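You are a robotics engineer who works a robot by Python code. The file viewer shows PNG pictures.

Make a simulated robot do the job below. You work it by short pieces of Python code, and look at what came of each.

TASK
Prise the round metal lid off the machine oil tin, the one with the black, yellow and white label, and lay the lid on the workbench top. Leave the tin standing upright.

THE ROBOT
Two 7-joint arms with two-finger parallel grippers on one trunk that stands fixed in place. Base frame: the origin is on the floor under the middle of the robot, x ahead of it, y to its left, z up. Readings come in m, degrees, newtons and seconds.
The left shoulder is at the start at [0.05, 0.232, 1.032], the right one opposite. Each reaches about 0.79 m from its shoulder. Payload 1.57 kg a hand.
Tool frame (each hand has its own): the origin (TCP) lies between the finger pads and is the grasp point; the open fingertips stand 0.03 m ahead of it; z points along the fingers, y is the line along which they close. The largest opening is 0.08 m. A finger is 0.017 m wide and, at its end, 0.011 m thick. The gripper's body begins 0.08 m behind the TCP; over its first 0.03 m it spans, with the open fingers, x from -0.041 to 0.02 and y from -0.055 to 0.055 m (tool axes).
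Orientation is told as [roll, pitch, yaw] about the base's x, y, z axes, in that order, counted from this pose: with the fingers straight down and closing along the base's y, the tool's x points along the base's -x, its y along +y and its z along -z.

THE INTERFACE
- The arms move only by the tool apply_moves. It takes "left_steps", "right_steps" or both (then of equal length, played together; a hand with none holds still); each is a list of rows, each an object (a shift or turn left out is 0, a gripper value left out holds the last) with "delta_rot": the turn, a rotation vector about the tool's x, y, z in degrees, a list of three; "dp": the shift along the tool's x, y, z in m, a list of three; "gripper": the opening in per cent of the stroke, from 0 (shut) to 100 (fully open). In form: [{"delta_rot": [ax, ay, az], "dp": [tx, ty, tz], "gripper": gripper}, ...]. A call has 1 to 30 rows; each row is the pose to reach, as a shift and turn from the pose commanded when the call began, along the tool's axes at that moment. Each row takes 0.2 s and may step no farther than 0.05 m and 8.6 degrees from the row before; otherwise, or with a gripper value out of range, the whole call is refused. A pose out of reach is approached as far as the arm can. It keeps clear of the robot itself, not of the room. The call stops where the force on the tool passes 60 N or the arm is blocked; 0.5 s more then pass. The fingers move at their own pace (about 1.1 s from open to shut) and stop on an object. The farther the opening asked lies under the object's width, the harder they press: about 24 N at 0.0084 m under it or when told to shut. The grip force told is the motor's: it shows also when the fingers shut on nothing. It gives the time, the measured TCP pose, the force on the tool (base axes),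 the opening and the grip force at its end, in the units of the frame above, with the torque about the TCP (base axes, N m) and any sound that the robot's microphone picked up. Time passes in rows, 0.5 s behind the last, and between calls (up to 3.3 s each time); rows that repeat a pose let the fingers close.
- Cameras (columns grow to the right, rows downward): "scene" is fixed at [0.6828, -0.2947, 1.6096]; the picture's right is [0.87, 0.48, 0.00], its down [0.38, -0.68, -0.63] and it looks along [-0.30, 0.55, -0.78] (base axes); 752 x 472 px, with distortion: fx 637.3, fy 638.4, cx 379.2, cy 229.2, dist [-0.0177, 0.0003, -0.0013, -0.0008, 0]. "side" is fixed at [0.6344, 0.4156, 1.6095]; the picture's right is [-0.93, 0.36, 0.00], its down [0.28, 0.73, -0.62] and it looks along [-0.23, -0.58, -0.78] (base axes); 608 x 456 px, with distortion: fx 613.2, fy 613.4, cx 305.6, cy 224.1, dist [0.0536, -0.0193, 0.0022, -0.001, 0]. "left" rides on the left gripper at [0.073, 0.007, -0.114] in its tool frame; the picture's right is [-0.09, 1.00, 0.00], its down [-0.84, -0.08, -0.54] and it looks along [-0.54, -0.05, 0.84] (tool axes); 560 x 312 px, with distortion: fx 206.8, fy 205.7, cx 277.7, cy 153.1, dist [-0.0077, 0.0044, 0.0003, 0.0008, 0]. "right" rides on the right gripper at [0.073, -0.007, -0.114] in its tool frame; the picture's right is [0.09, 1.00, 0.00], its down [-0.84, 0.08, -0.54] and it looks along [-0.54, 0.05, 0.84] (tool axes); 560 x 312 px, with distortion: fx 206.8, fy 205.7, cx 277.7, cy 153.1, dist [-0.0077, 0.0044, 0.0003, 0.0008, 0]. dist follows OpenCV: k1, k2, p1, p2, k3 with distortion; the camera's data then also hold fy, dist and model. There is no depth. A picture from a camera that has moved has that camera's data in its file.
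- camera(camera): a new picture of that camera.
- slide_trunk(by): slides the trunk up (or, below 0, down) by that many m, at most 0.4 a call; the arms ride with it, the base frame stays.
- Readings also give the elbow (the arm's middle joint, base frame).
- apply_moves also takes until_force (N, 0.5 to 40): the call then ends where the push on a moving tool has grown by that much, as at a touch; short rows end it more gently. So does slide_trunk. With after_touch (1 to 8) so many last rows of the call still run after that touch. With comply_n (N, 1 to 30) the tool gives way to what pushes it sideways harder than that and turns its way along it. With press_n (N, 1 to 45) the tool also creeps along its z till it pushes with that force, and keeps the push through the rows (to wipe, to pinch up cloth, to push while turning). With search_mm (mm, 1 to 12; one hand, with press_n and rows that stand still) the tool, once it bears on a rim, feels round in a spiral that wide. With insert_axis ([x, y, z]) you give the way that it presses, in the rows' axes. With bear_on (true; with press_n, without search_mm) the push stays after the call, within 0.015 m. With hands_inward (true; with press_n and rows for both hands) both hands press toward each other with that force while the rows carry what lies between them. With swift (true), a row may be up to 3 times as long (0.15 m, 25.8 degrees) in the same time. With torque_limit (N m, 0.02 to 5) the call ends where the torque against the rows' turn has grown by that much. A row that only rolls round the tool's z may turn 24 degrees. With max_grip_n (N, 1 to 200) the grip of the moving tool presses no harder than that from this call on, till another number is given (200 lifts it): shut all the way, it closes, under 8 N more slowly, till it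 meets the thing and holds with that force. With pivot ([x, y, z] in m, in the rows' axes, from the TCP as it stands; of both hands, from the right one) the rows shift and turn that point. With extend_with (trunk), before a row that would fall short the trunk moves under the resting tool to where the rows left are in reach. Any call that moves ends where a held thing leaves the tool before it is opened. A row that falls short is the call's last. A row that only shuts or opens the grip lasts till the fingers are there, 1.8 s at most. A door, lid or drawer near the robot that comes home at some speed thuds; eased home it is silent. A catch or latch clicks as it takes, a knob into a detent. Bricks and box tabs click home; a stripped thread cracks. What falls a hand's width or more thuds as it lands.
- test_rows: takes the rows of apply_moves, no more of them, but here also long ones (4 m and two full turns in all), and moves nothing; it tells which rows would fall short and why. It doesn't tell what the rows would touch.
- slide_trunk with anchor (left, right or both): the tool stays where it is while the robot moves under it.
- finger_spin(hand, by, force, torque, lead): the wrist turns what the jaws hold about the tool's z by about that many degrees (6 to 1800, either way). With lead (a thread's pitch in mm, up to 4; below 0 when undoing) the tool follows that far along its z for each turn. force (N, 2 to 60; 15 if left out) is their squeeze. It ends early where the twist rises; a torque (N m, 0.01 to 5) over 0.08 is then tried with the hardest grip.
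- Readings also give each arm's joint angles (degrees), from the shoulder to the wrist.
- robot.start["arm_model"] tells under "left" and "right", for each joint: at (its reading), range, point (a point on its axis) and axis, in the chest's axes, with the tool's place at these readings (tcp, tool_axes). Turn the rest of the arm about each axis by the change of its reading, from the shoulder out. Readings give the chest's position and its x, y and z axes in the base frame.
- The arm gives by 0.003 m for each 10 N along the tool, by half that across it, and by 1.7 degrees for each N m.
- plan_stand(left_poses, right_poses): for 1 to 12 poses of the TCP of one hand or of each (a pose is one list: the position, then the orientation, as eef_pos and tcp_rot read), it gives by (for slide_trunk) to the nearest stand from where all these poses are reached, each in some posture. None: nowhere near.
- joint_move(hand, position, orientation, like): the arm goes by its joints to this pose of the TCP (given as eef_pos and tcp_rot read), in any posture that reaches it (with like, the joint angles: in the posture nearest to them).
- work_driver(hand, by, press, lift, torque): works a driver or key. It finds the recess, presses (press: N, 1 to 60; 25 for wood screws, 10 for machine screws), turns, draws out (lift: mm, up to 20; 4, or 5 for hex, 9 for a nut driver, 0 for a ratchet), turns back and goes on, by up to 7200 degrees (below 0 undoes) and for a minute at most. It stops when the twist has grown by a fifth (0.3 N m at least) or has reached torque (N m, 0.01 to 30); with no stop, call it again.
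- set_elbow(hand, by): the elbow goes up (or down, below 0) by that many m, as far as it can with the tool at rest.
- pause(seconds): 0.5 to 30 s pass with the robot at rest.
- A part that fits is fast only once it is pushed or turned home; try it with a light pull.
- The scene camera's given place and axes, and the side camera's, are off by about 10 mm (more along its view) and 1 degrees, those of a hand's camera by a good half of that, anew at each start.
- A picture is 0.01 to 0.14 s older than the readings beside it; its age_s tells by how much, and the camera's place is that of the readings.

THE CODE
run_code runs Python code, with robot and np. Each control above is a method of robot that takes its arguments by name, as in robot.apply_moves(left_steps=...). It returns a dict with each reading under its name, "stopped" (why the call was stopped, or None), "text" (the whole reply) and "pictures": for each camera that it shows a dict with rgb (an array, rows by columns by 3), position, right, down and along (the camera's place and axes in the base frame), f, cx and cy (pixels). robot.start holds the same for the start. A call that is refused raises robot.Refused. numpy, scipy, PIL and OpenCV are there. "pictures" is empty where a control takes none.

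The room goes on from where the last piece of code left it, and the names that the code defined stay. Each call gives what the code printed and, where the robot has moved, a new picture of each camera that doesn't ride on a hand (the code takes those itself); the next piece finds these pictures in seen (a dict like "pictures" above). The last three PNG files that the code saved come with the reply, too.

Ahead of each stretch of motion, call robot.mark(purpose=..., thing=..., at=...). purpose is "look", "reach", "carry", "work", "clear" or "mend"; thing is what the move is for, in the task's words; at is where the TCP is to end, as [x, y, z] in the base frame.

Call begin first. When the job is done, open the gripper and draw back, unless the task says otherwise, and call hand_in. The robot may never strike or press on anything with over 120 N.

Request:
begin()

```text
The code runs in /workdir/runs/start0.
t: 0.0
left_eef_pos: [0.4425, 0.2397, 1.133]
left_tcp_rot: [0.0, 0.0, 0.0]
left_wrist_force: [0.1, -0.2, -0.7]
left_wrist_torque: [0.03, 0.02, 0.01]
left_opening: 0.0802
left_grip_force: 0.0
left_joint angles: [135.8, 33.9, -103.4, 68.9, -58.4, 115.2, -142.3]
left_elbow: [0.2295, 0.3796, 1.2102]
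right_eef_pos: [0.4494, -0.1371, 1.1598]
right_tcp_rot: [0.0, 0.0, 0.0]
right_wrist_force: [-0.1, -0.4, 0.1]
right_wrist_torque: [0.04, 0.03, -0.01]
right_opening: 0.0799
right_grip_force: 0.1
right_joint angles: [136.7, 16.1, -103.9, 55.1, -52.1, 115.2, -137.9]
right_elbow: [0.2511, -0.2978, 1.2374]
trunk travel left (down, up): [-0.2, 0.243]
chest position: [0.0001, 0.0003, 1.0324]
chest axes: [[1.0, 0.0, 0.0], [0.0, 1.0, 0.0], [0.0, 0.0, 1.0]]
at 0 s; pictures: scene, side
```

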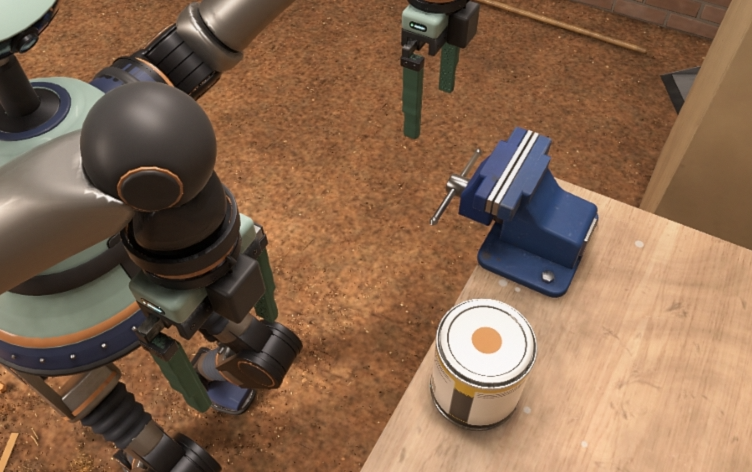

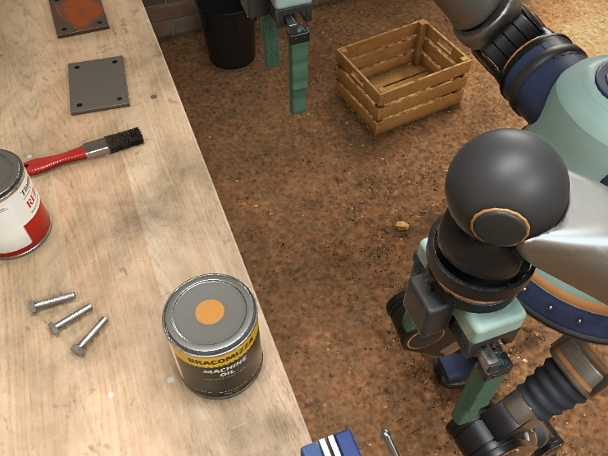

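```python
from PIL import Image
import cv2, json
print(robot.start.keys())
for k,v in robot.start.items():
    if k not in ('pictures','text'): print(k, v)
P={}
for c in ['scene','side','left','right']:
    r=robot.camera(camera=c)
    p=r['pictures'][c]; P[c]=p
    print(c,{k:v for k,v in p.items() if k!='rgb'})
def up(img,s): return Image.fromarray(img).resize((int(img.shape[1]*s),int(img.shape[0]*s)),Image.LANCZOS)
up(P['left']['rgb'],2).save('left.png'); up(P['right']['rgb'],2).save('right.png'); up(P['side']['rgb'],2).save('side.png')
```

```text
dict_keys(['stopped', 'text', 't', 'left_eef_pos', 'left_tcp_rot', 'left_wrist_force', 'left_wrist_torque', 'left_opening', 'left_grip_force', 'left_joint angles', 'left_elbow', 'right_eef_pos', 'right_tcp_rot', 'right_wrist_force', 'right_wrist_torque', 'right_opening', 'right_grip_force', 'right_joint angles', 'right_elbow', 'trunk travel left (down, up)', 'chest position', 'chest axes', 'pictures', 'arm_model'])
stopped None
t 0.0
left_eef_pos [0.4425, 0.2397, 1.133]
left_tcp_rot [0.0, 0.0, 0.0]
left_wrist_force [0.1, -0.2, -0.7]
left_wrist_torque [0.03, 0.02, 0.01]
left_opening 0.0802
left_grip_force 0.0
left_joint angles [135.8, 33.9, -103.4, 68.9, -58.4, 115.2, -142.3]
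left_elbow [0.2295, 0.3796, 1.2102]
right_eef_pos [0.4494, -0.1371, 1.1598]
right_tcp_rot [0.0, 0.0, 0.0]
right_wrist_force [-0.1, -0.4, 0.1]
right_wrist_torque [0.04, 0.03, -0.01]
right_opening 0.0799
right_grip_force 0.1
right_joint angles [136.7, 16.1, -103.9, 55.1, -52.1, 115.2, -137.9]
right_elbow [0.2511, -0.2978, 1.2374]
trunk travel left (down, up) [-0.2, 0.243]
chest position [0.0001, 0.0003, 1.0324]
chest axes [[1.0, 0.0, 0.0], [0.0, 1.0, 0.0], [0.0, 0.0, 1.0]]
arm_model {'left': {'at': [135.79, 33.85, -103.43, 68.92, -58.39, 115.16, -142.28], 'range': [[-66.0, 170.0], [-23.0, 147.0], [-147.0, 147.0], [2.0, 144.0], [-164.0, 164.0], [-115.0, 115.0], [-172.0, 172.0]], 'point': [[0.05, 0.1677, 0.0], [0.05, 0.2321, 0.0], [0.1012, 0.2813, 0.0526], [0.2314, 0.38, 0.1798], [0.3036, 0.3457, 0.2281], [0.4424, 0.2385, 0.3105], [0.4424, 0.2385, 0.2555]], 'axis': [[0.0, -1.0, 0.0], [-0.7168, 0.0, 0.6973], [-0.5791, -0.5571, -0.5953], [0.6069, 0.1929, -0.771], [-0.7162, 0.5533, -0.4253], [0.6115, 0.7912, -0.0004], [0.0001, 0.0004, 1.0]], 'slides': [False, False, False, False, False, False, False], 'tcp': [0.4424, 0.2384, 0.1005], 'tool_axes': [[-1.0, -0.0004, 0.0001], [-0.0004, 1.0, -0.0004], [-0.0001, -0.0004, -1.0]]}, 'right': {'at': [136.71, 16.11, -103.92, 55.1, -52.11, 115.16, -137.93], 'range': [[-66.0, 170.0], [-23.0, 147.0], [-147.0, 147.0], [2.0, 144.0], [-164.0, 164.0], [-115.0, 115.0], [-172.0, 172.0]], 'point': [[0.05, -0.1677, 0.0], [0.05, -0.2321, 0.0], [0.1082, -0.2566, 0.0618], [0.2512, -0.2952, 0.2066], [0.3192, -0.2551, 0.2565], [0.4494, -0.1376, 0.339], [0.4494, -0.1376, 0.284]], 'axis': [[0.0, -1.0, 0.0], [0.7279, 0.0, -0.6856], [0.6587, -0.2775, 0.6994], [-0.6608, 0.231, 0.7141], [0.6719, 0.6061, 0.4257], [-0.6698, 0.7425, 0.0], [0.0004, 0.0003, -1.0]],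 'slides': [False, False, False, False, False, False, False], 'tcp': [0.4495, -0.1376, 0.129], 'tool_axes': [[-1.0, 0.0004, -0.0004], [0.0004, 1.0, 0.0003], [0.0004, 0.0003, -1.0]]}}
scene {'position': array([ 0.6828, -0.2947,  1.6096]), 'right': array([0.8747, 0.4847, 0.    ]), 'down': array([ 0.3767, -0.6798, -0.6292]), 'along': array([-0.305 ,  0.5504, -0.7772]), 'f': 637.3, 'cx': 379.2, 'cy': 229.2, 'fy': 638.4, 'dist': array([-0.0177,  0.0003, -0.0013, -0.0008,  0.    ]), 'model': 'radial', 'age_s': 0.064}
side {'position': array([0.6344, 0.4156, 1.6095]), 'right': array([-0.9316,  0.3636,  0.    ]), 'down': array([ 0.2845,  0.7289, -0.6227]), 'along': array([-0.2264, -0.5801, -0.7825]), 'f': 613.2, 'cx': 305.6, 'cy': 224.1, 'fy': 613.4, 'dist': array([ 0.0536, -0.0193,  0.0022, -0.001 ,  0.    ]), 'model': 'radial', 'age_s': 0.117}
left {'position': array([0.3703, 0.2468, 1.2468]), 'right': array([ 9.150e-02,  9.958e-01, -2.000e-04]), 'down': array([ 0.8374, -0.0769,  0.5413]), 'along': array([ 0.539 , -0.0497, -0.8409]), 'f': 206.8, 'cx': 277.7, 'cy': 153.1, 'fy': 205.7, 'dist': array([-0.0077,  0.0044,  0.0003,  0.0008,  0.    ]), 'model': 'radial', 'age_s': 0.035}
right {'position': array([ 0.3769, -0.1444,  1.2744]), 'right': array([-9.210e-02,  9.958e-01,  7.000e-04]), 'down': array([0.8356, 0.0769, 0.5439]), 'along': array([ 0.5416,  0.0506, -0.8391]), 'f': 206.8, 'cx': 277.7, 'cy': 153.1, 'fy': 205.7, 'dist': array([-0.0077,  0.0044,  0.0003,  0.0008,  0.    ]), 'model': 'radial', 'age_s': 0.026}
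at 0 s; pictures: left.png, right.png, side.png
```

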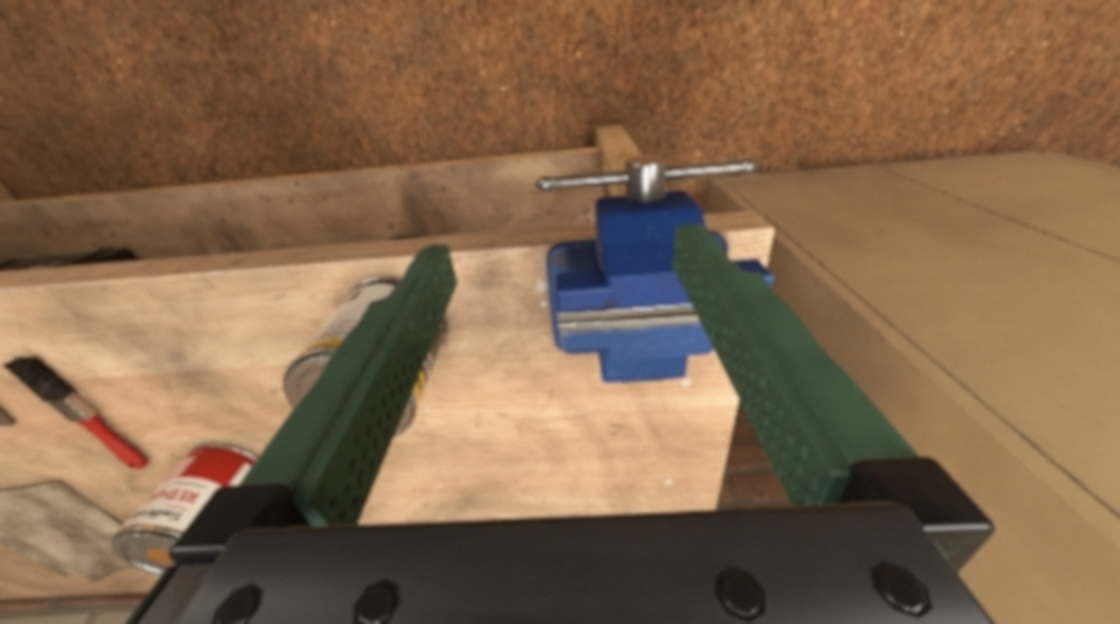

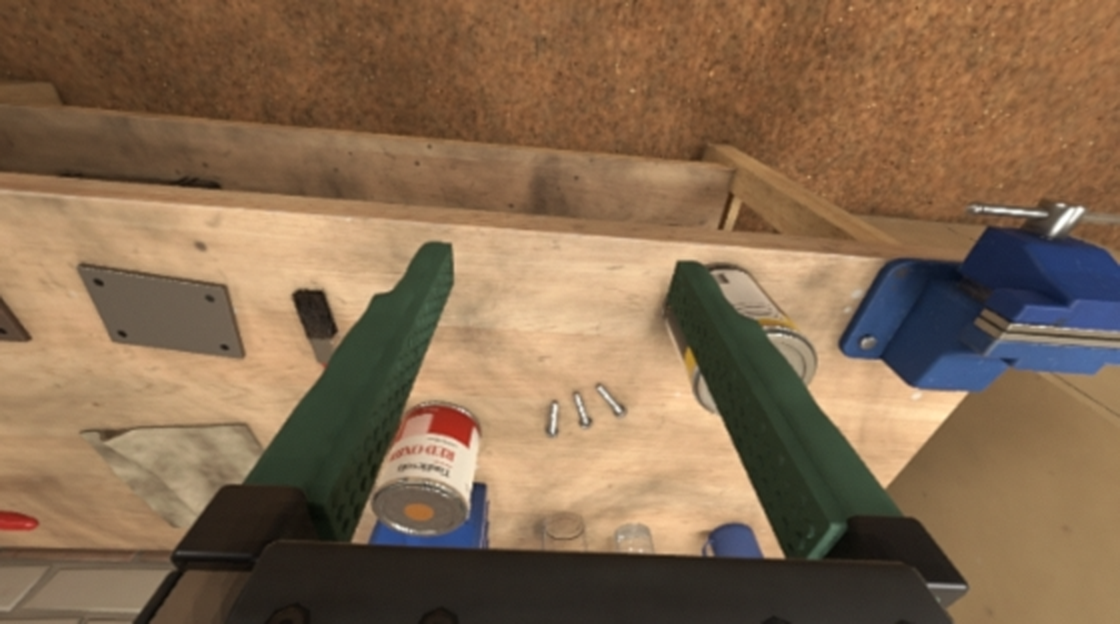

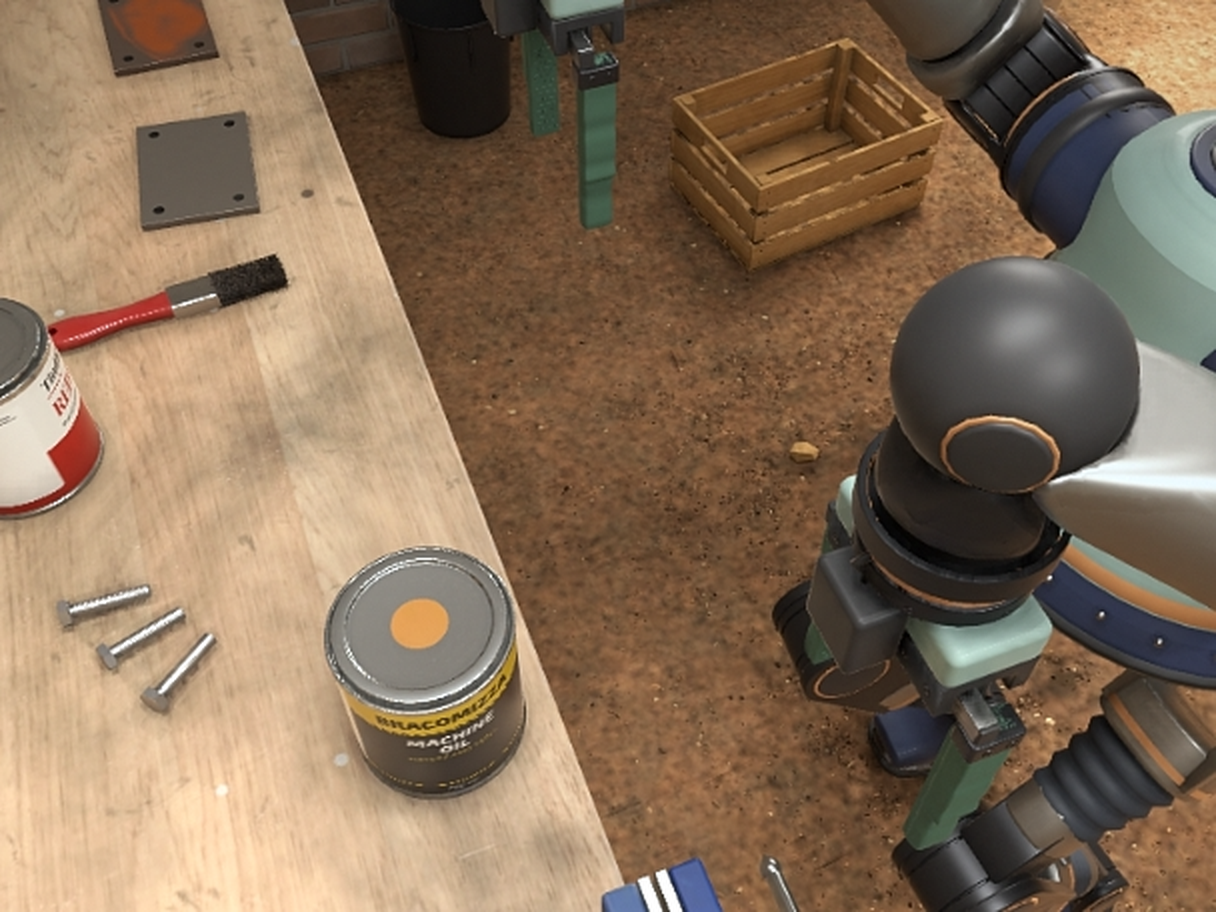

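```python
def crop(img,x0,y0,x1,y1,s,name):
    im=Image.fromarray(img[y0:y1,x0:x1]).resize(((x1-x0)*s,(y1-y0)*s),Image.BICUBIC); im.save(name); return im
crop(P['scene']['rgb'],415,280,555,440,7,'a.png')
crop(P['side']['rgb'],145,260,285,410,7,'b.png')
crop(P['right']['rgb'],0,60,280,312,4,'c.png')
```

```text
at 0 s; pictures: a.png, b.png, c.png
```

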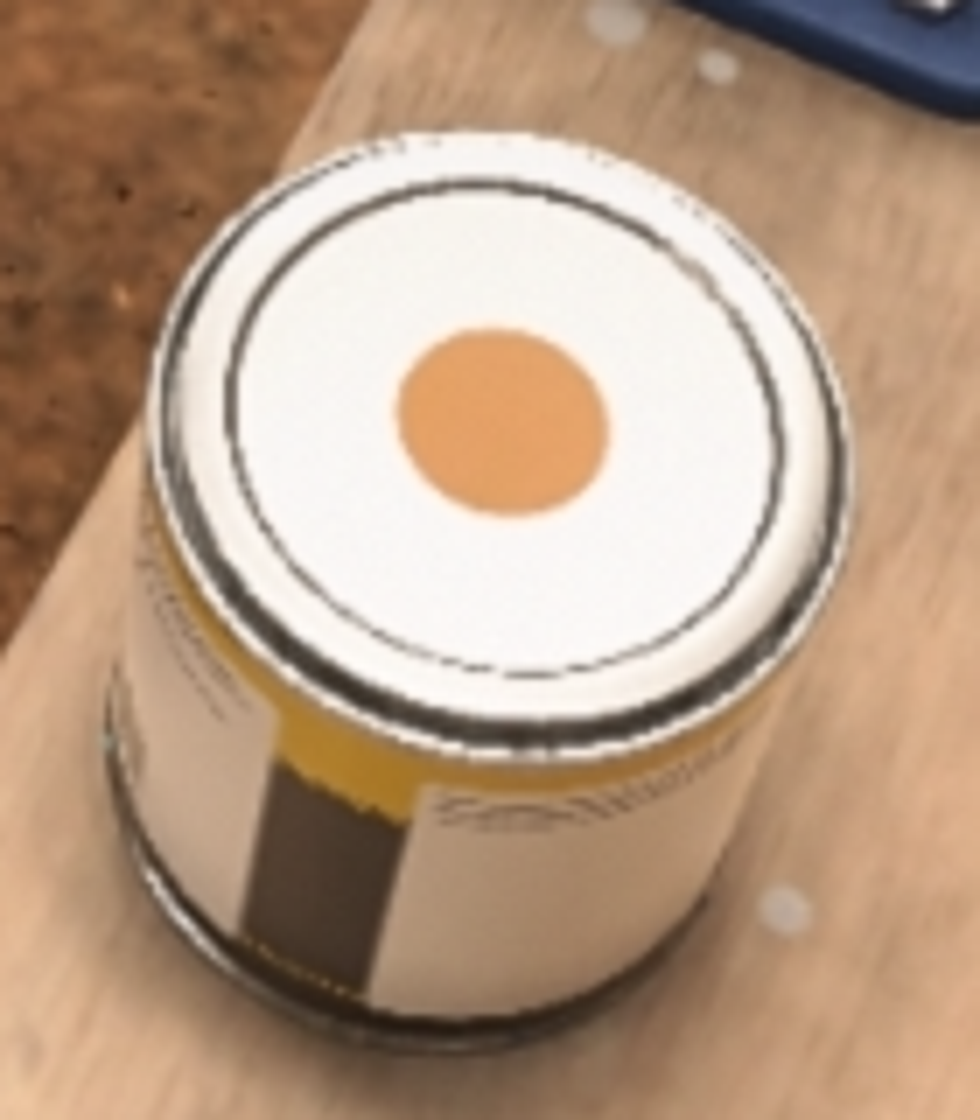

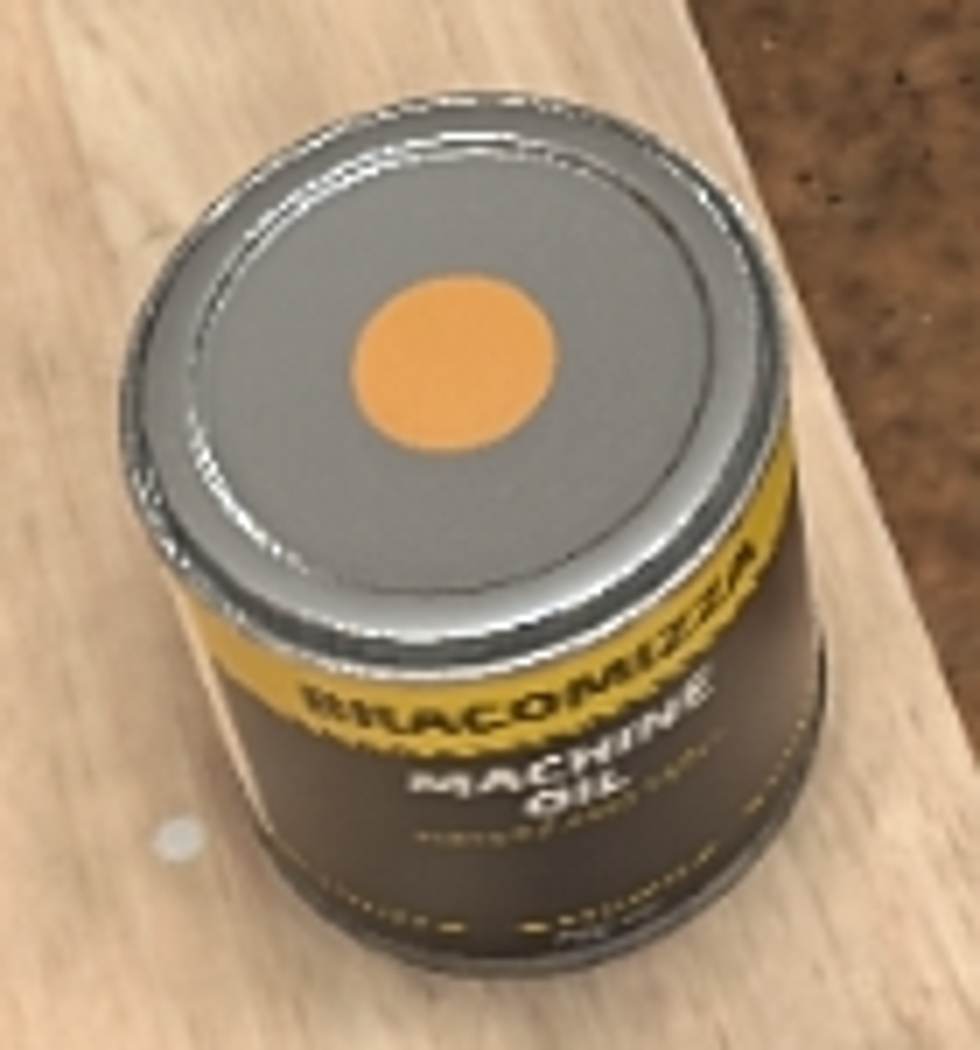

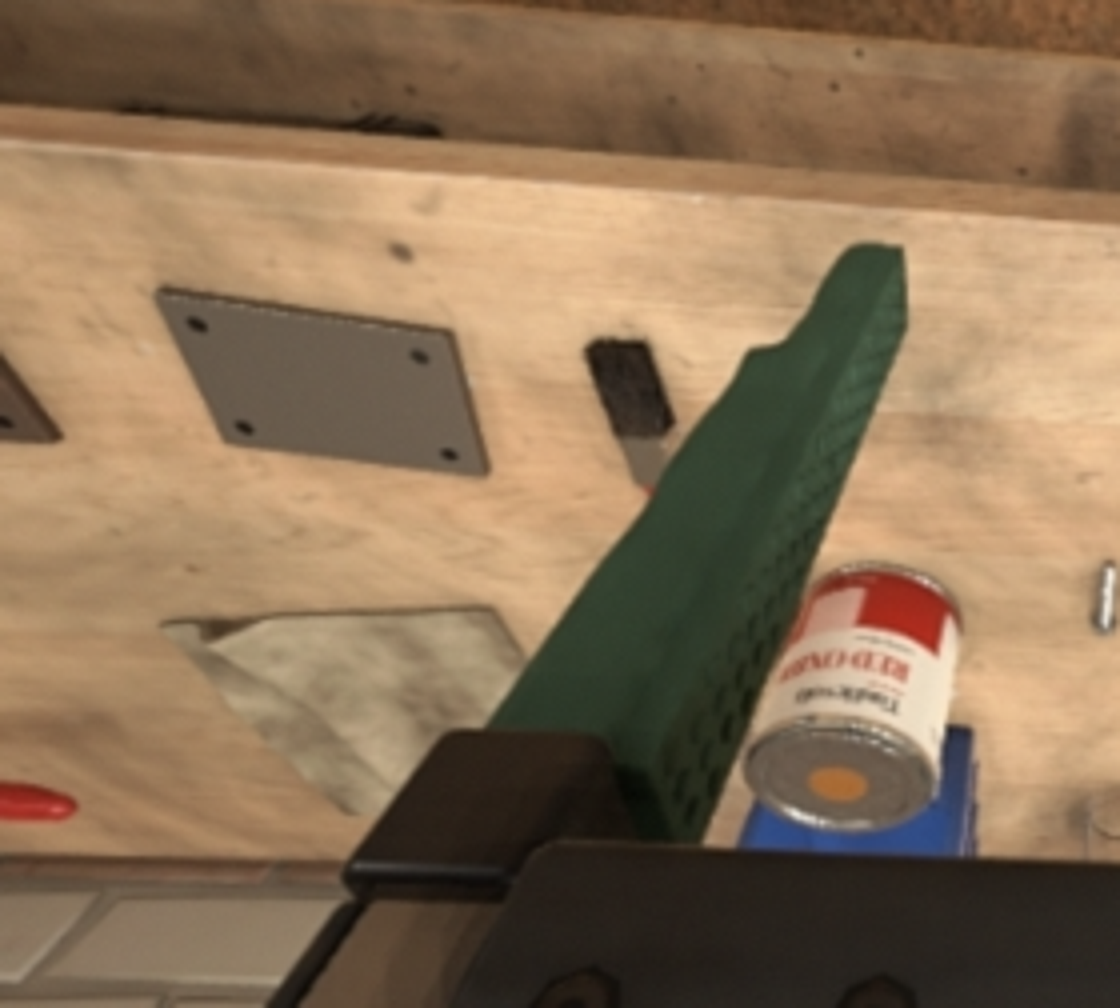

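```python
from scipy.spatial.transform import Rotation as Rot
from scipy.optimize import least_squares
np.set_printoptions(precision=4,suppress=True)
def KD(p): return np.array([[p['f'],0,p['cx']],[0,p['fy'],p['cy']],[0,0,1.]]), np.array(p['dist'],float)
def RC(p):
    M=np.array([p['right'],p['down'],p['along']],float); u,s,vt=np.linalg.svd(M); return u@vt
def ray(p,u,v):
    K,D=KD(p); x=cv2.undistortPoints(np.array([[[u,v]]],float),K,D)[0,0]
    d=RC(p).T@np.array([x[0],x[1],1]); return np.array(p['position'],float), d/np.linalg.norm(d)
def proj(p,X):
    K,D=KD(p); X=np.atleast_2d(X); Xc=(X-p['position'])@RC(p).T
    return cv2.projectPoints(Xc,np.zeros(3),np.zeros(3),K,D)[0][:,0]
def onz(p,u,v,z):
    o,d=ray(p,u,v); return o+d*(z-o[2])/d[2]
def tri(obs):
    A=np.zeros((3,3));b=np.zeros(3);rs=[]
    for p,u,v in obs:
        o,d=ray(p,u,v); M=np.eye(3)-np.outer(d,d); A+=M;b+=M@o; rs.append((o,M))
    X=np.linalg.solve(A,b); return X,[round(float(np.linalg.norm(M@(X-o))),4) for o,M in rs]
def cp(x0,y0,s,u,v): return (x0+(u+.5)/s-.5, y0+(v+.5)/s-.5)
S,D_,L,R=P['scene'],P['side'],P['left'],P['right']
print('lid c',tri([(S,*cp(415,280,7,503,422)),(D_,*cp(145,260,7,454,362))]))
print('spot',tri([(S,*cp(415,280,7,785,910)),(D_,*cp(145,260,7,178,840))]))
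print('spot2',tri([(S,584,444),(D_,110.5,395)]))
print('plate hole',tri([(R,*cp(0,60,4,420,356)),(D_,119,99)]))
print('plate hole',tri([(R,*cp(0,60,4,197,324)),(D_,114.5,61.5)]))
print('plate hole',tri([(R,*cp(0,60,4,449,455)),(D_,79.5,105)]))
for z in (0.80,0.82,0.85):
    print(z,'red handle',onz(R,*cp(0,60,4,70,805),z),onz(R,*cp(0,60,4,0,800),z))
```

```text
lid c (array([0.6138, 0.0509, 1.0135]), [0.0071, 0.0071])
spot (array([0.6793, 0.0548, 0.8982]), [0.0074, 0.0074])
spot2 (array([0.7505, 0.0471, 0.8981]), [0.0079, 0.0079])
plate hole (array([ 0.6321, -0.4792,  0.9107]), [0.0016, 0.0016])
plate hole (array([ 0.6195, -0.5788,  0.9157]), [0.0012, 0.0012])
plate hole (array([ 0.6972, -0.4852,  0.9124]), [0.0015, 0.0015])
0.8 red handle [ 1.3132 -1.1411  0.8   ] [ 1.308  -1.2041  0.8   ]
0.82 red handle [ 1.2737 -1.0991  0.82  ] [ 1.2687 -1.1595  0.82  ]
0.85 red handle [ 1.2145 -1.036   0.85  ] [ 1.2099 -1.0925  0.85  ]
at 0 s; pictures: none, as the robot has not moved
```

```python
def ortho(p,z,xr=(0.4,1.4),yr=(-1.0,0.6),res=0.0016):
    xs=np.arange(xr[1],xr[0],-res); ys=np.arange(yr[1],yr[0],-res)
    X,Y=np.meshgrid(xs,ys,indexing='ij')
    pts=np.stack([X.ravel(),Y.ravel(),np.full(X.size,z)],1)
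    Xc=(pts-p['position'])@RC(p).T
    x=Xc[:,0]/Xc[:,2];y=Xc[:,1]/Xc[:,2];r2=x*x+y*y;k1,k2,p1,p2,k3=p['dist']
    f=1+k1*r2+k2*r2*r2
    u=(x*f+2*p1*x*y+p2*(r2+2*x*x))*p['f']+p['cx']; v=(y*f+p1*(r2+2*y*y)+2*p2*x*y)*p['fy']+p['cy']
    bad=(Xc[:,2]<=0)|(r2>3); u[bad]=-10;v[bad]=-10
    return cv2.remap(p['rgb'],u.reshape(X.shape).astype('f4'),v.reshape(X.shape).astype('f4'),cv2.INTER_CUBIC)
Image.fromarray(np.vstack([ortho(L,0.9),ortho(R,0.9)])).save('a.png')
Image.fromarray(np.vstack([ortho(S,0.9),ortho(D_,0.9)])).save('b.png')
crop(P['right']['rgb'],170,170,450,290,4,'c.png')
for nm,p,x0,y0,pts in [('scene',S,415,280,[(148,400),(853,470),(470,130),(530,765)]),('side',D_,145,260,[(120,420),(790,350),(480,90),(400,682)])]:
    print(nm,[onz(p,*cp(x0,y0,7,*q),1.010) for q in pts])
```

```text
scene [array([0.5716, 0.0303, 1.01  ]), array([0.67  , 0.0709, 1.01  ]), array([0.5953, 0.0989, 1.01  ]), array([0.6459, 0.0032, 1.01  ])]
side [array([0.6583, 0.0389, 1.01  ]), array([0.5559, 0.0657, 1.01  ]), array([ 0.5883, -0.0008,  1.01  ]), array([0.629 , 0.0988, 1.01  ])]
at 0 s; pictures: a.png, b.png, c.png
```

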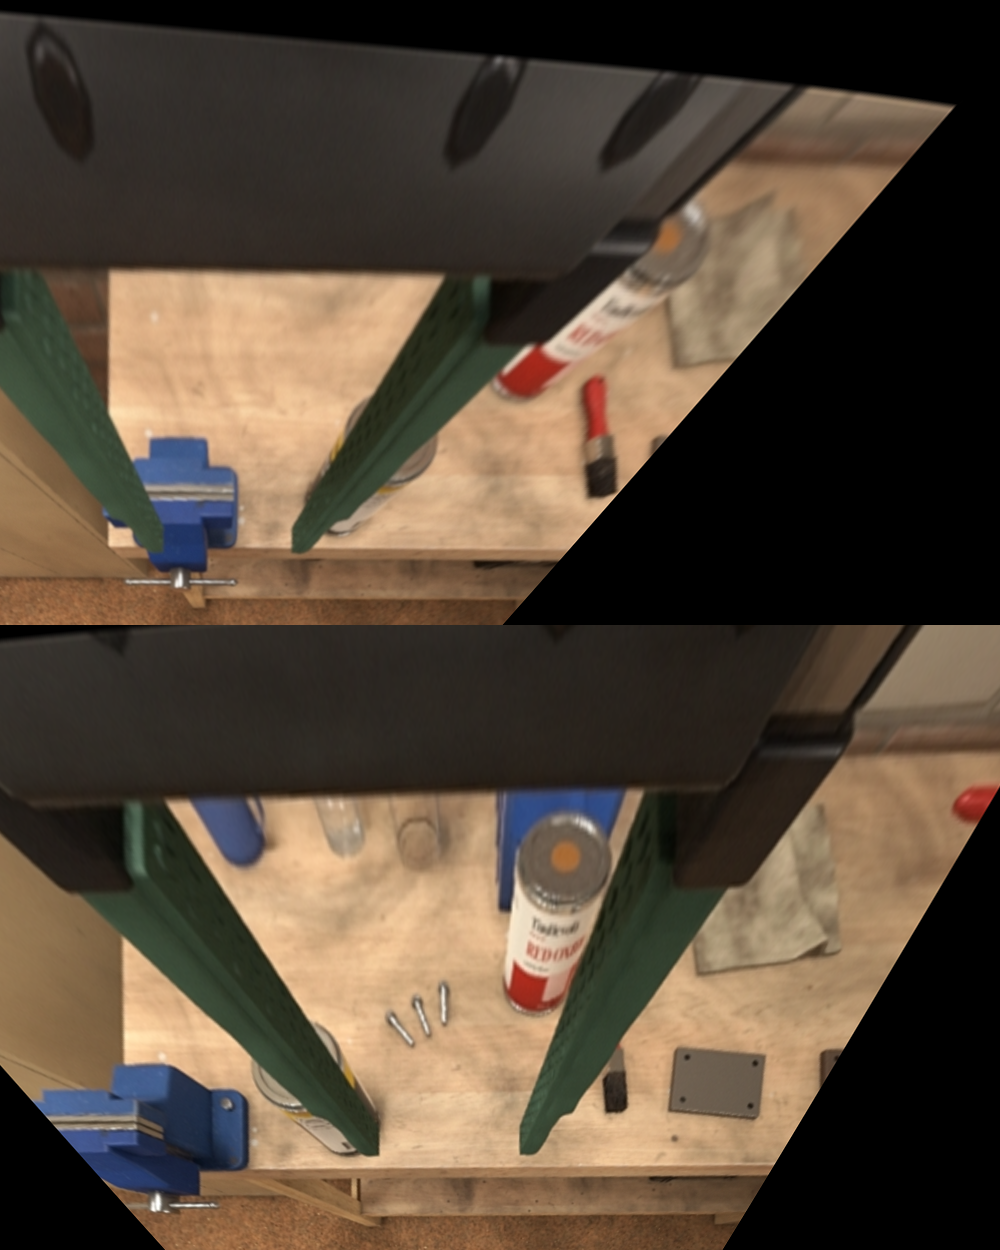

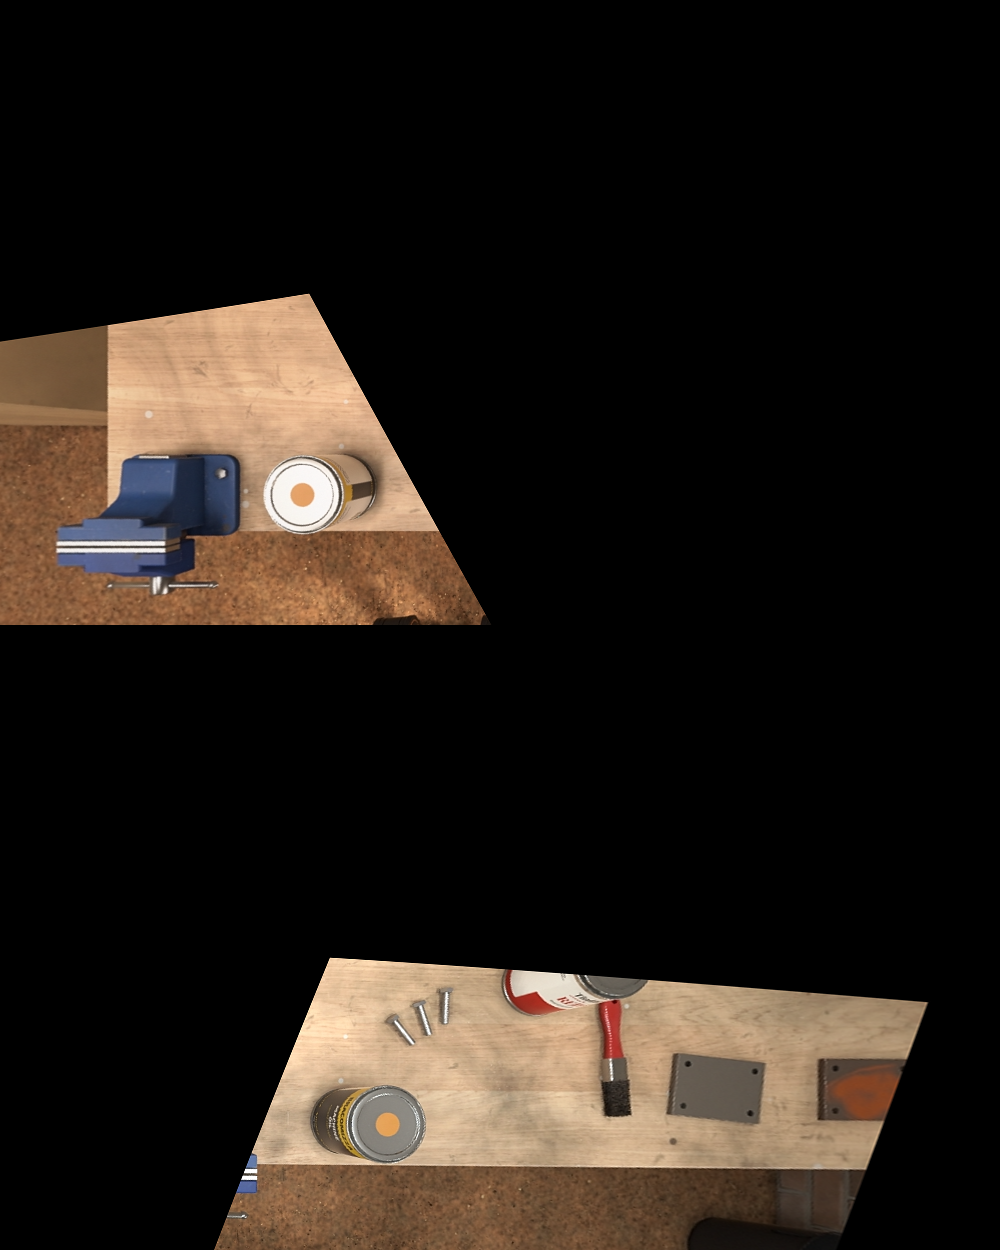

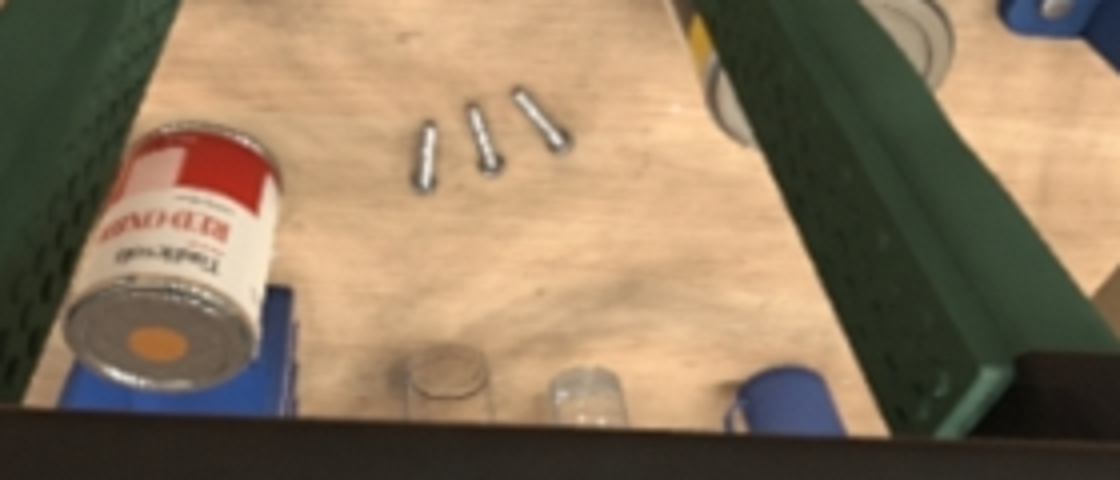

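```python
def avg(c,n=8):
    ps=[robot.camera(camera=c)['pictures'][c] for i in range(n)]
    p=dict(ps[0]); a=np.array([q['rgb'] for q in ps],float); p['rgb']=a.mean(0).round().astype('u1'); p['sd']=a.std(0).mean(); return p
S=avg('scene');D_=avg('side');L=avg('left');R=avg('right')
print(S['sd'],D_['sd'])
def crop(img,x0,y0,x1,y1,s,name,m=Image.LANCZOS):
    im=Image.fromarray(img[y0:y1,x0:x1]).resize(((x1-x0)*s,(y1-y0)*s),m); im.save(name); return im
crop(S['rgb'],425,290,545,410,10,'a.png')
crop(D_['rgb'],155,265,270,375,10,'b.png')
crop(D_['rgb'],0,140,70,270,9,'c.png')
```

```text
0.6906437979282222 0.7002183710552226
at 0 s; pictures: a.png, b.png, c.png
```

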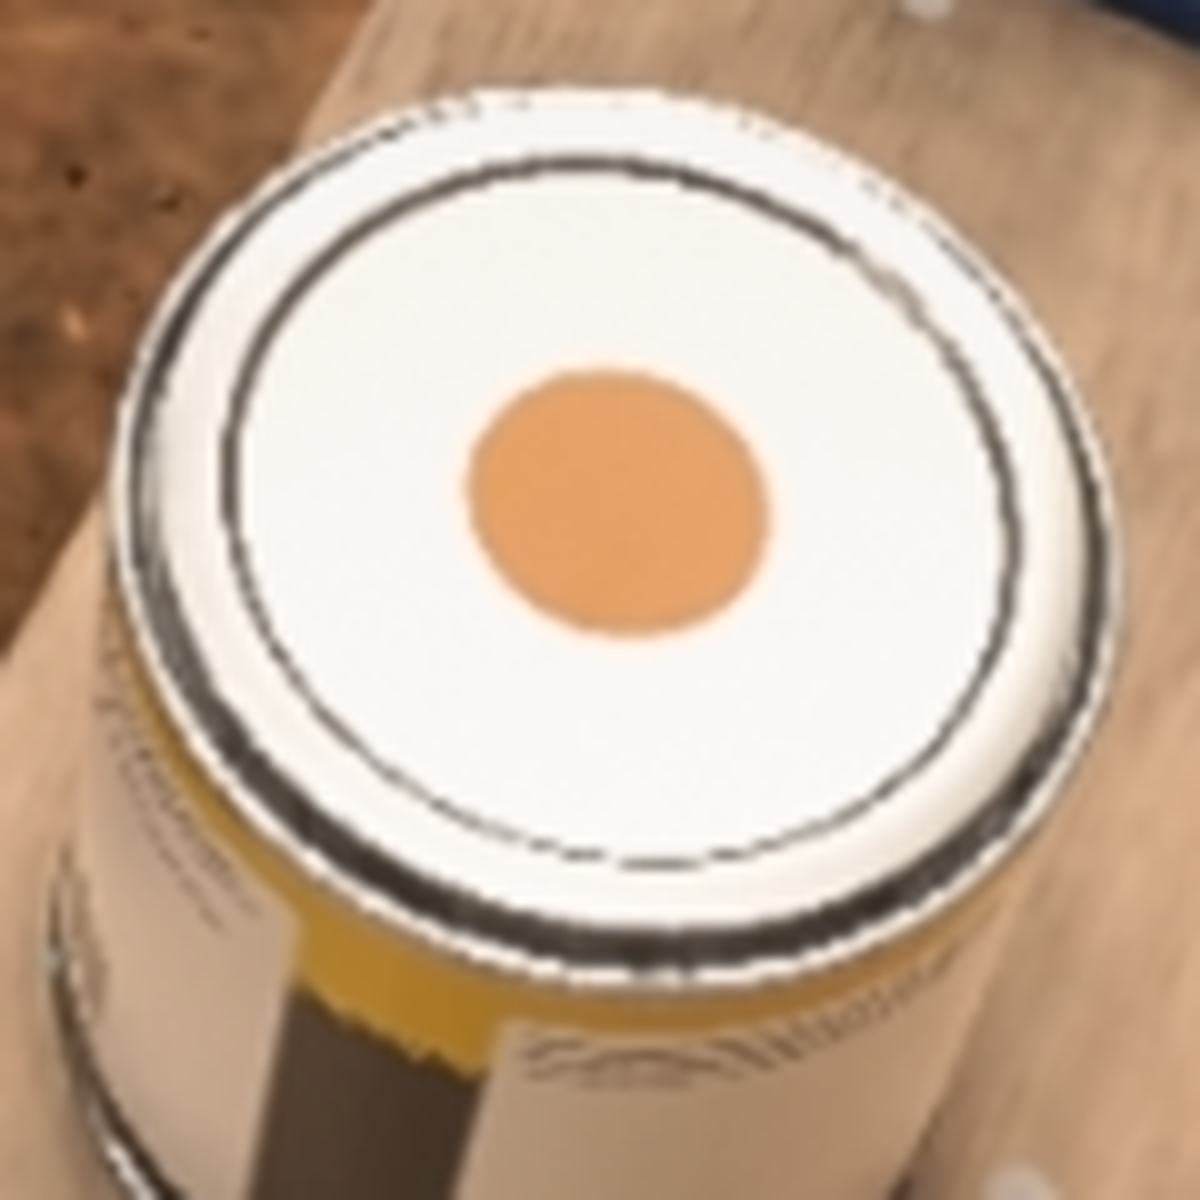

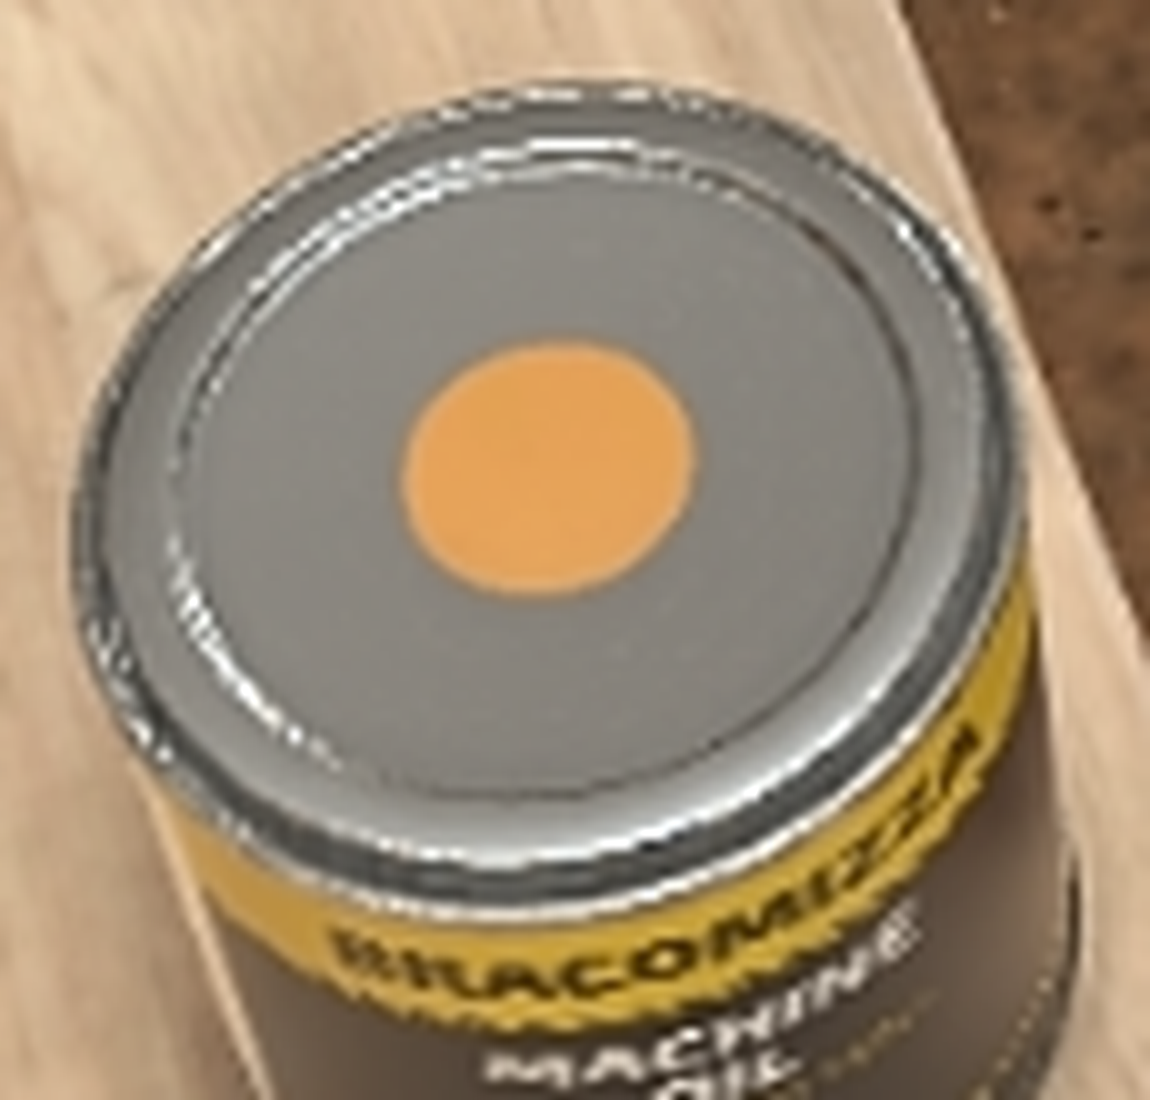

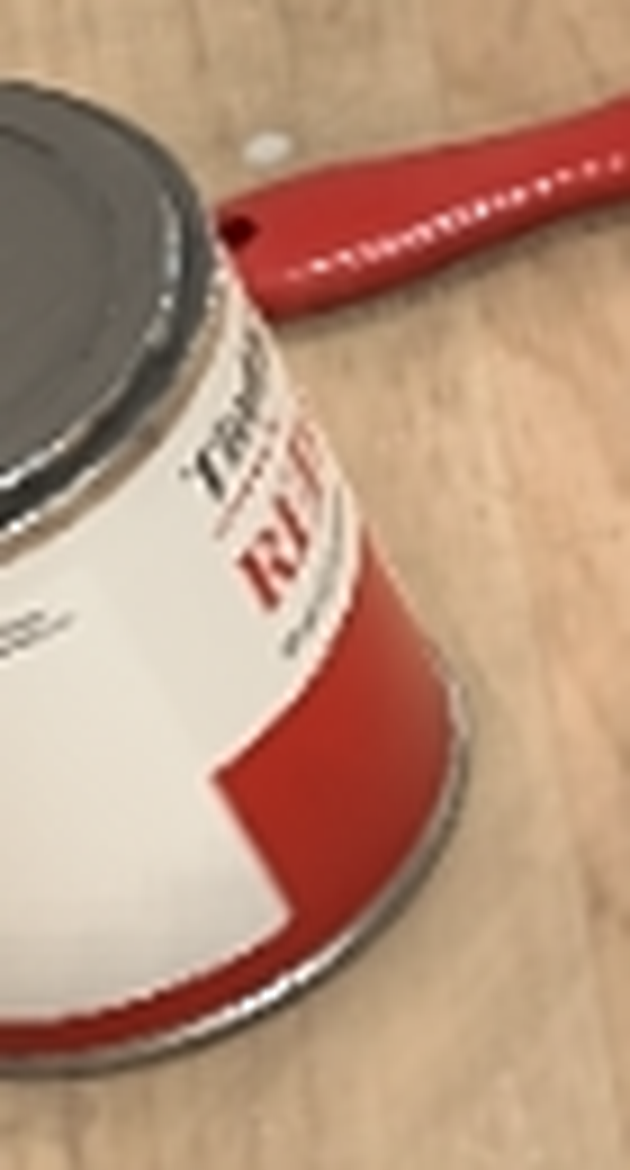

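```python
def circ(c,r,z,n=720):
    a=np.linspace(0,2*np.pi,n); return np.stack([c[0]+r*np.cos(a),c[1]+r*np.sin(a),np.full(n,z)],1)
def cdist(p,c,r,z,pts):
    q=proj(p,circ(c,r,z,1440)); 
    return np.array([np.min(np.linalg.norm(q-np.array(t),axis=1)) for t in pts])
from scipy.optimize import minimize
def fitc(p,pts,c,r0,z0):
    # fit r,z with centre fixed
    f=lambda x:np.sum(cdist(p,c,x[0],x[1],pts)**2)
    s=minimize(f,[r0,z0],method='Nelder-Mead',options=dict(xatol=1e-5,fatol=1e-5,initial_simplex=[[r0,z0],[r0+.002,z0],[r0,z0+.003]])); return s.x,np.sqrt(s.fun/len(pts))
a=lambda l:[cp(425,290,10,*q) for q in l]
c=onz(S,*a([(618,502)])[0],1.012);print(c)
print('dot',fitc(S,a([(466,490),(770,515),(605,367),(632,637)]),c,.016,1.012))
print('groove',fitc(S,a([(230,470),(1012,550),(580,163),(660,863),(350,235),(900,790),(330,720),(820,240)]),c,.04,1.012))
print('top edge',fitc(S,a([(160,470),(1080,560),(650,930),(330,790),(900,868),(1040,740),(230,690)]),c,.048,1.01))
print('skirt bottom',fitc(S,a([(128,470),(1108,560),(650,972),(320,848),(900,912),(1040,790),(200,710),(230,255),(1020,320)]),c,.05,1.005))
print('outer',fitc(S,a([(108,470),(1125,570),(650,1000),(320,885),(900,940),(1060,800),(190,740),(230,222),(1020,290)]),c,.053,1.005))
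a2=lambda l:[cp(415,280,7,*q) for q in l]
print('bottom',fitc(S,a2([(103,725),(440,1055),(200,945),(650,980),(710,905),(300,1020)]),c,.053,0.9))
b=lambda l:[cp(155,265,10,*q) for q in l]
c=onz(D_,*b([(549,469)])[0],1.012);print(c)
print('dot',fitc(D_,b([(402,480),(697,460),(565,340),(535,597)]),c,.016,1.012))
print('groove',fitc(D_,b([(178,490),(917,440),(580,155),(520,797),(810,230),(750,730),(250,705),(300,260)]),c,.04,1.012))
print('top edge',fitc(D_,b([(105,520),(985,450),(510,868),(250,790),(750,795),(900,675)]),c,.048,1.01))
print('skirt bottom',fitc(D_,b([(85,520),(1010,450),(510,905),(250,835),(750,840),(900,720)]),c,.048,1.005))
print('outer',fitc(D_,b([(68,520),(1030,450),(510,927),(250,862),(750,865),(900,750),(580,78),(200,245),(900,190)]),c,.053,1.005))
b2=lambda l:[cp(145,260,7,*q) for q in l]
print('bottom',fitc(D_,b2([(828,680),(510,978),(300,900),(700,915),(800,790)]),c,.053,0.9))
```

```text
[0.6206 0.0519 1.012 ]
dot (array([0.0161, 1.0124]), np.float64(0.07050885956488687))
groove (array([0.0416, 1.012 ]), np.float64(0.3517292995728034))
top edge (array([0.0487, 1.0131]), np.float64(0.6188629801560264))
skirt bottom (array([0.0516, 1.0092]), np.float64(0.5333263259817573))
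outer (array([0.054 , 1.0082]), np.float64(0.5083059792345659))
bottom (array([0.0544, 0.9012]), np.float64(0.5059548392836128))
[0.6066 0.0495 1.012 ]
dot (array([0.0163, 1.0124]), np.float64(0.10398583100161914))
groove (array([0.041 , 1.0127]), np.float64(0.23777503222966623))
top edge (array([0.0486, 1.013 ]), np.float64(0.24894131973471062))
skirt bottom (array([0.0513, 1.0098]), np.float64(0.29458329259487315))
outer (array([0.0535, 1.0092]), np.float64(0.3515228499556942))
bottom (array([0.0532, 0.8966]), np.float64(0.20607449911396694))
at 0 s; pictures: none, as the robot has not moved
```

```python
def tile(items,name,s=8,w=30):
    ims=[]
    for img,u,v in items:
        pad=np.pad(img,((w,w),(w,w),(0,0)))
        t=np.array(Image.fromarray(pad[v:v+2*w,u:u+2*w]).resize((2*w*s,2*w*s),Image.BICUBIC))
        ims.append(t)
    while len(ims)%3: ims.append(np.zeros_like(ims[0]))
    Image.fromarray(np.vstack([np.hstack(ims[i:i+3]) for i in range(0,len(ims),3)])).save(name)
def Rof(rpy): return Rot.from_euler('xyz',rpy,degrees=True).as_matrix()@np.diag([-1.,1,-1])
def rpyof(M): return Rot.from_matrix(M@np.diag([-1.,1,-1])).as_euler('xyz',degrees=True)
st=robot.start
def fingerlines(pos,M,op):
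    out=[]
    for sg in (1,-1):
        y0=sg*op/2; y1=sg*(op/2+.011)
        q=[(-.0085,y0,.03),(.0085,y0,.03),(.0085,y1,.03),(-.0085,y1,.03)]
        out.append(np.array([np.array(pos)+M@np.array(t) for t in q]))
    return out
def overlay(p,polys,s=8,col=(255,0,255)):
    im=np.array(Image.fromarray(p['rgb']).resize((p['rgb'].shape[1]*s,p['rgb'].shape[0]*s),Image.BICUBIC))
    for q in polys:
        uv=(proj(p,q)+.5)*s-.5
        cv2.polylines(im,[np.round(uv).astype(np.int32)],True,col,1,cv2.LINE_AA)
    return im
def tiles(items,name,s=8,w=25,n=3):
    ims=[np.pad(im,((w*s,w*s),(w*s,w*s),(0,0)))[v*s:(v+2*w)*s,u*s:(u+2*w)*s] for im,u,v in items]
    while len(ims)%n: ims.append(np.zeros_like(ims[0]))
    Image.fromarray(np.vstack([np.hstack(ims[i:i+n]) for i in range(0,len(ims),n)])).save(name)
FL=fingerlines(st['left_eef_pos'],Rof([0,0,0]),.08); FR=fingerlines(st['right_eef_pos'],Rof([0,0,0]),.08)
oS=overlay(S,FL+FR);oD=overlay(D_,FL+FR);oL=overlay(L,FL);oR=overlay(R,FR)
tiles([(oS,411,130),(oS,446,85),(oS,200,400),(oS,267,315),(oD,298,105),(oD,272,60),(oD,463,415)],'a.png')
tiles([(oL,215,135),(oL,348,125),(oR,215,135),(oR,345,140)],'b.png',n=2)
for nm,p,F in (('S',S,FL+FR),('D',D_,FL+FR),('L',L,FL),('R',R,FR)):
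    print(nm,[proj(p,f).round(1).tolist() for f in F])
```

```text
S [[[440.9, 99.2], [428.5, 94.8], [432.4, 89.8], [444.7, 94.1]], [[411.1, 138.5], [398.1, 133.6], [393.6, 139.3], [406.7, 144.3]], [[262.4, 325.2], [246.4, 316.9], [253.9, 307.5], [269.7, 315.6]], [[203.7, 401.6], [187.0, 391.9], [178.1, 403.2], [194.9, 413.2]]]
D [[[450.9, 420.9], [468.7, 413.8], [475.7, 426.0], [457.7, 433.3]], [[406.5, 339.9], [423.0, 333.9], [417.4, 324.0], [401.0, 329.9]], [[286.6, 116.3], [300.3, 112.7], [303.7, 118.6], [290.0, 122.3]], [[264.2, 75.5], [277.2, 72.4], [274.2, 67.2], [261.3, 70.3]]]
L [[[328.7, 136.9], [329.7, 116.9], [344.7, 115.7], [342.9, 135.8]], [[228.8, 144.9], [223.9, 125.9], [209.8, 127.1], [215.4, 146.0]]]
R [[[326.5, 144.1], [331.4, 125.1], [345.4, 126.3], [339.8, 145.2]], [[227.0, 136.2], [226.1, 116.2], [211.3, 115.0], [213.0, 135.0]]]
at 0 s; pictures: a.png, b.png
```

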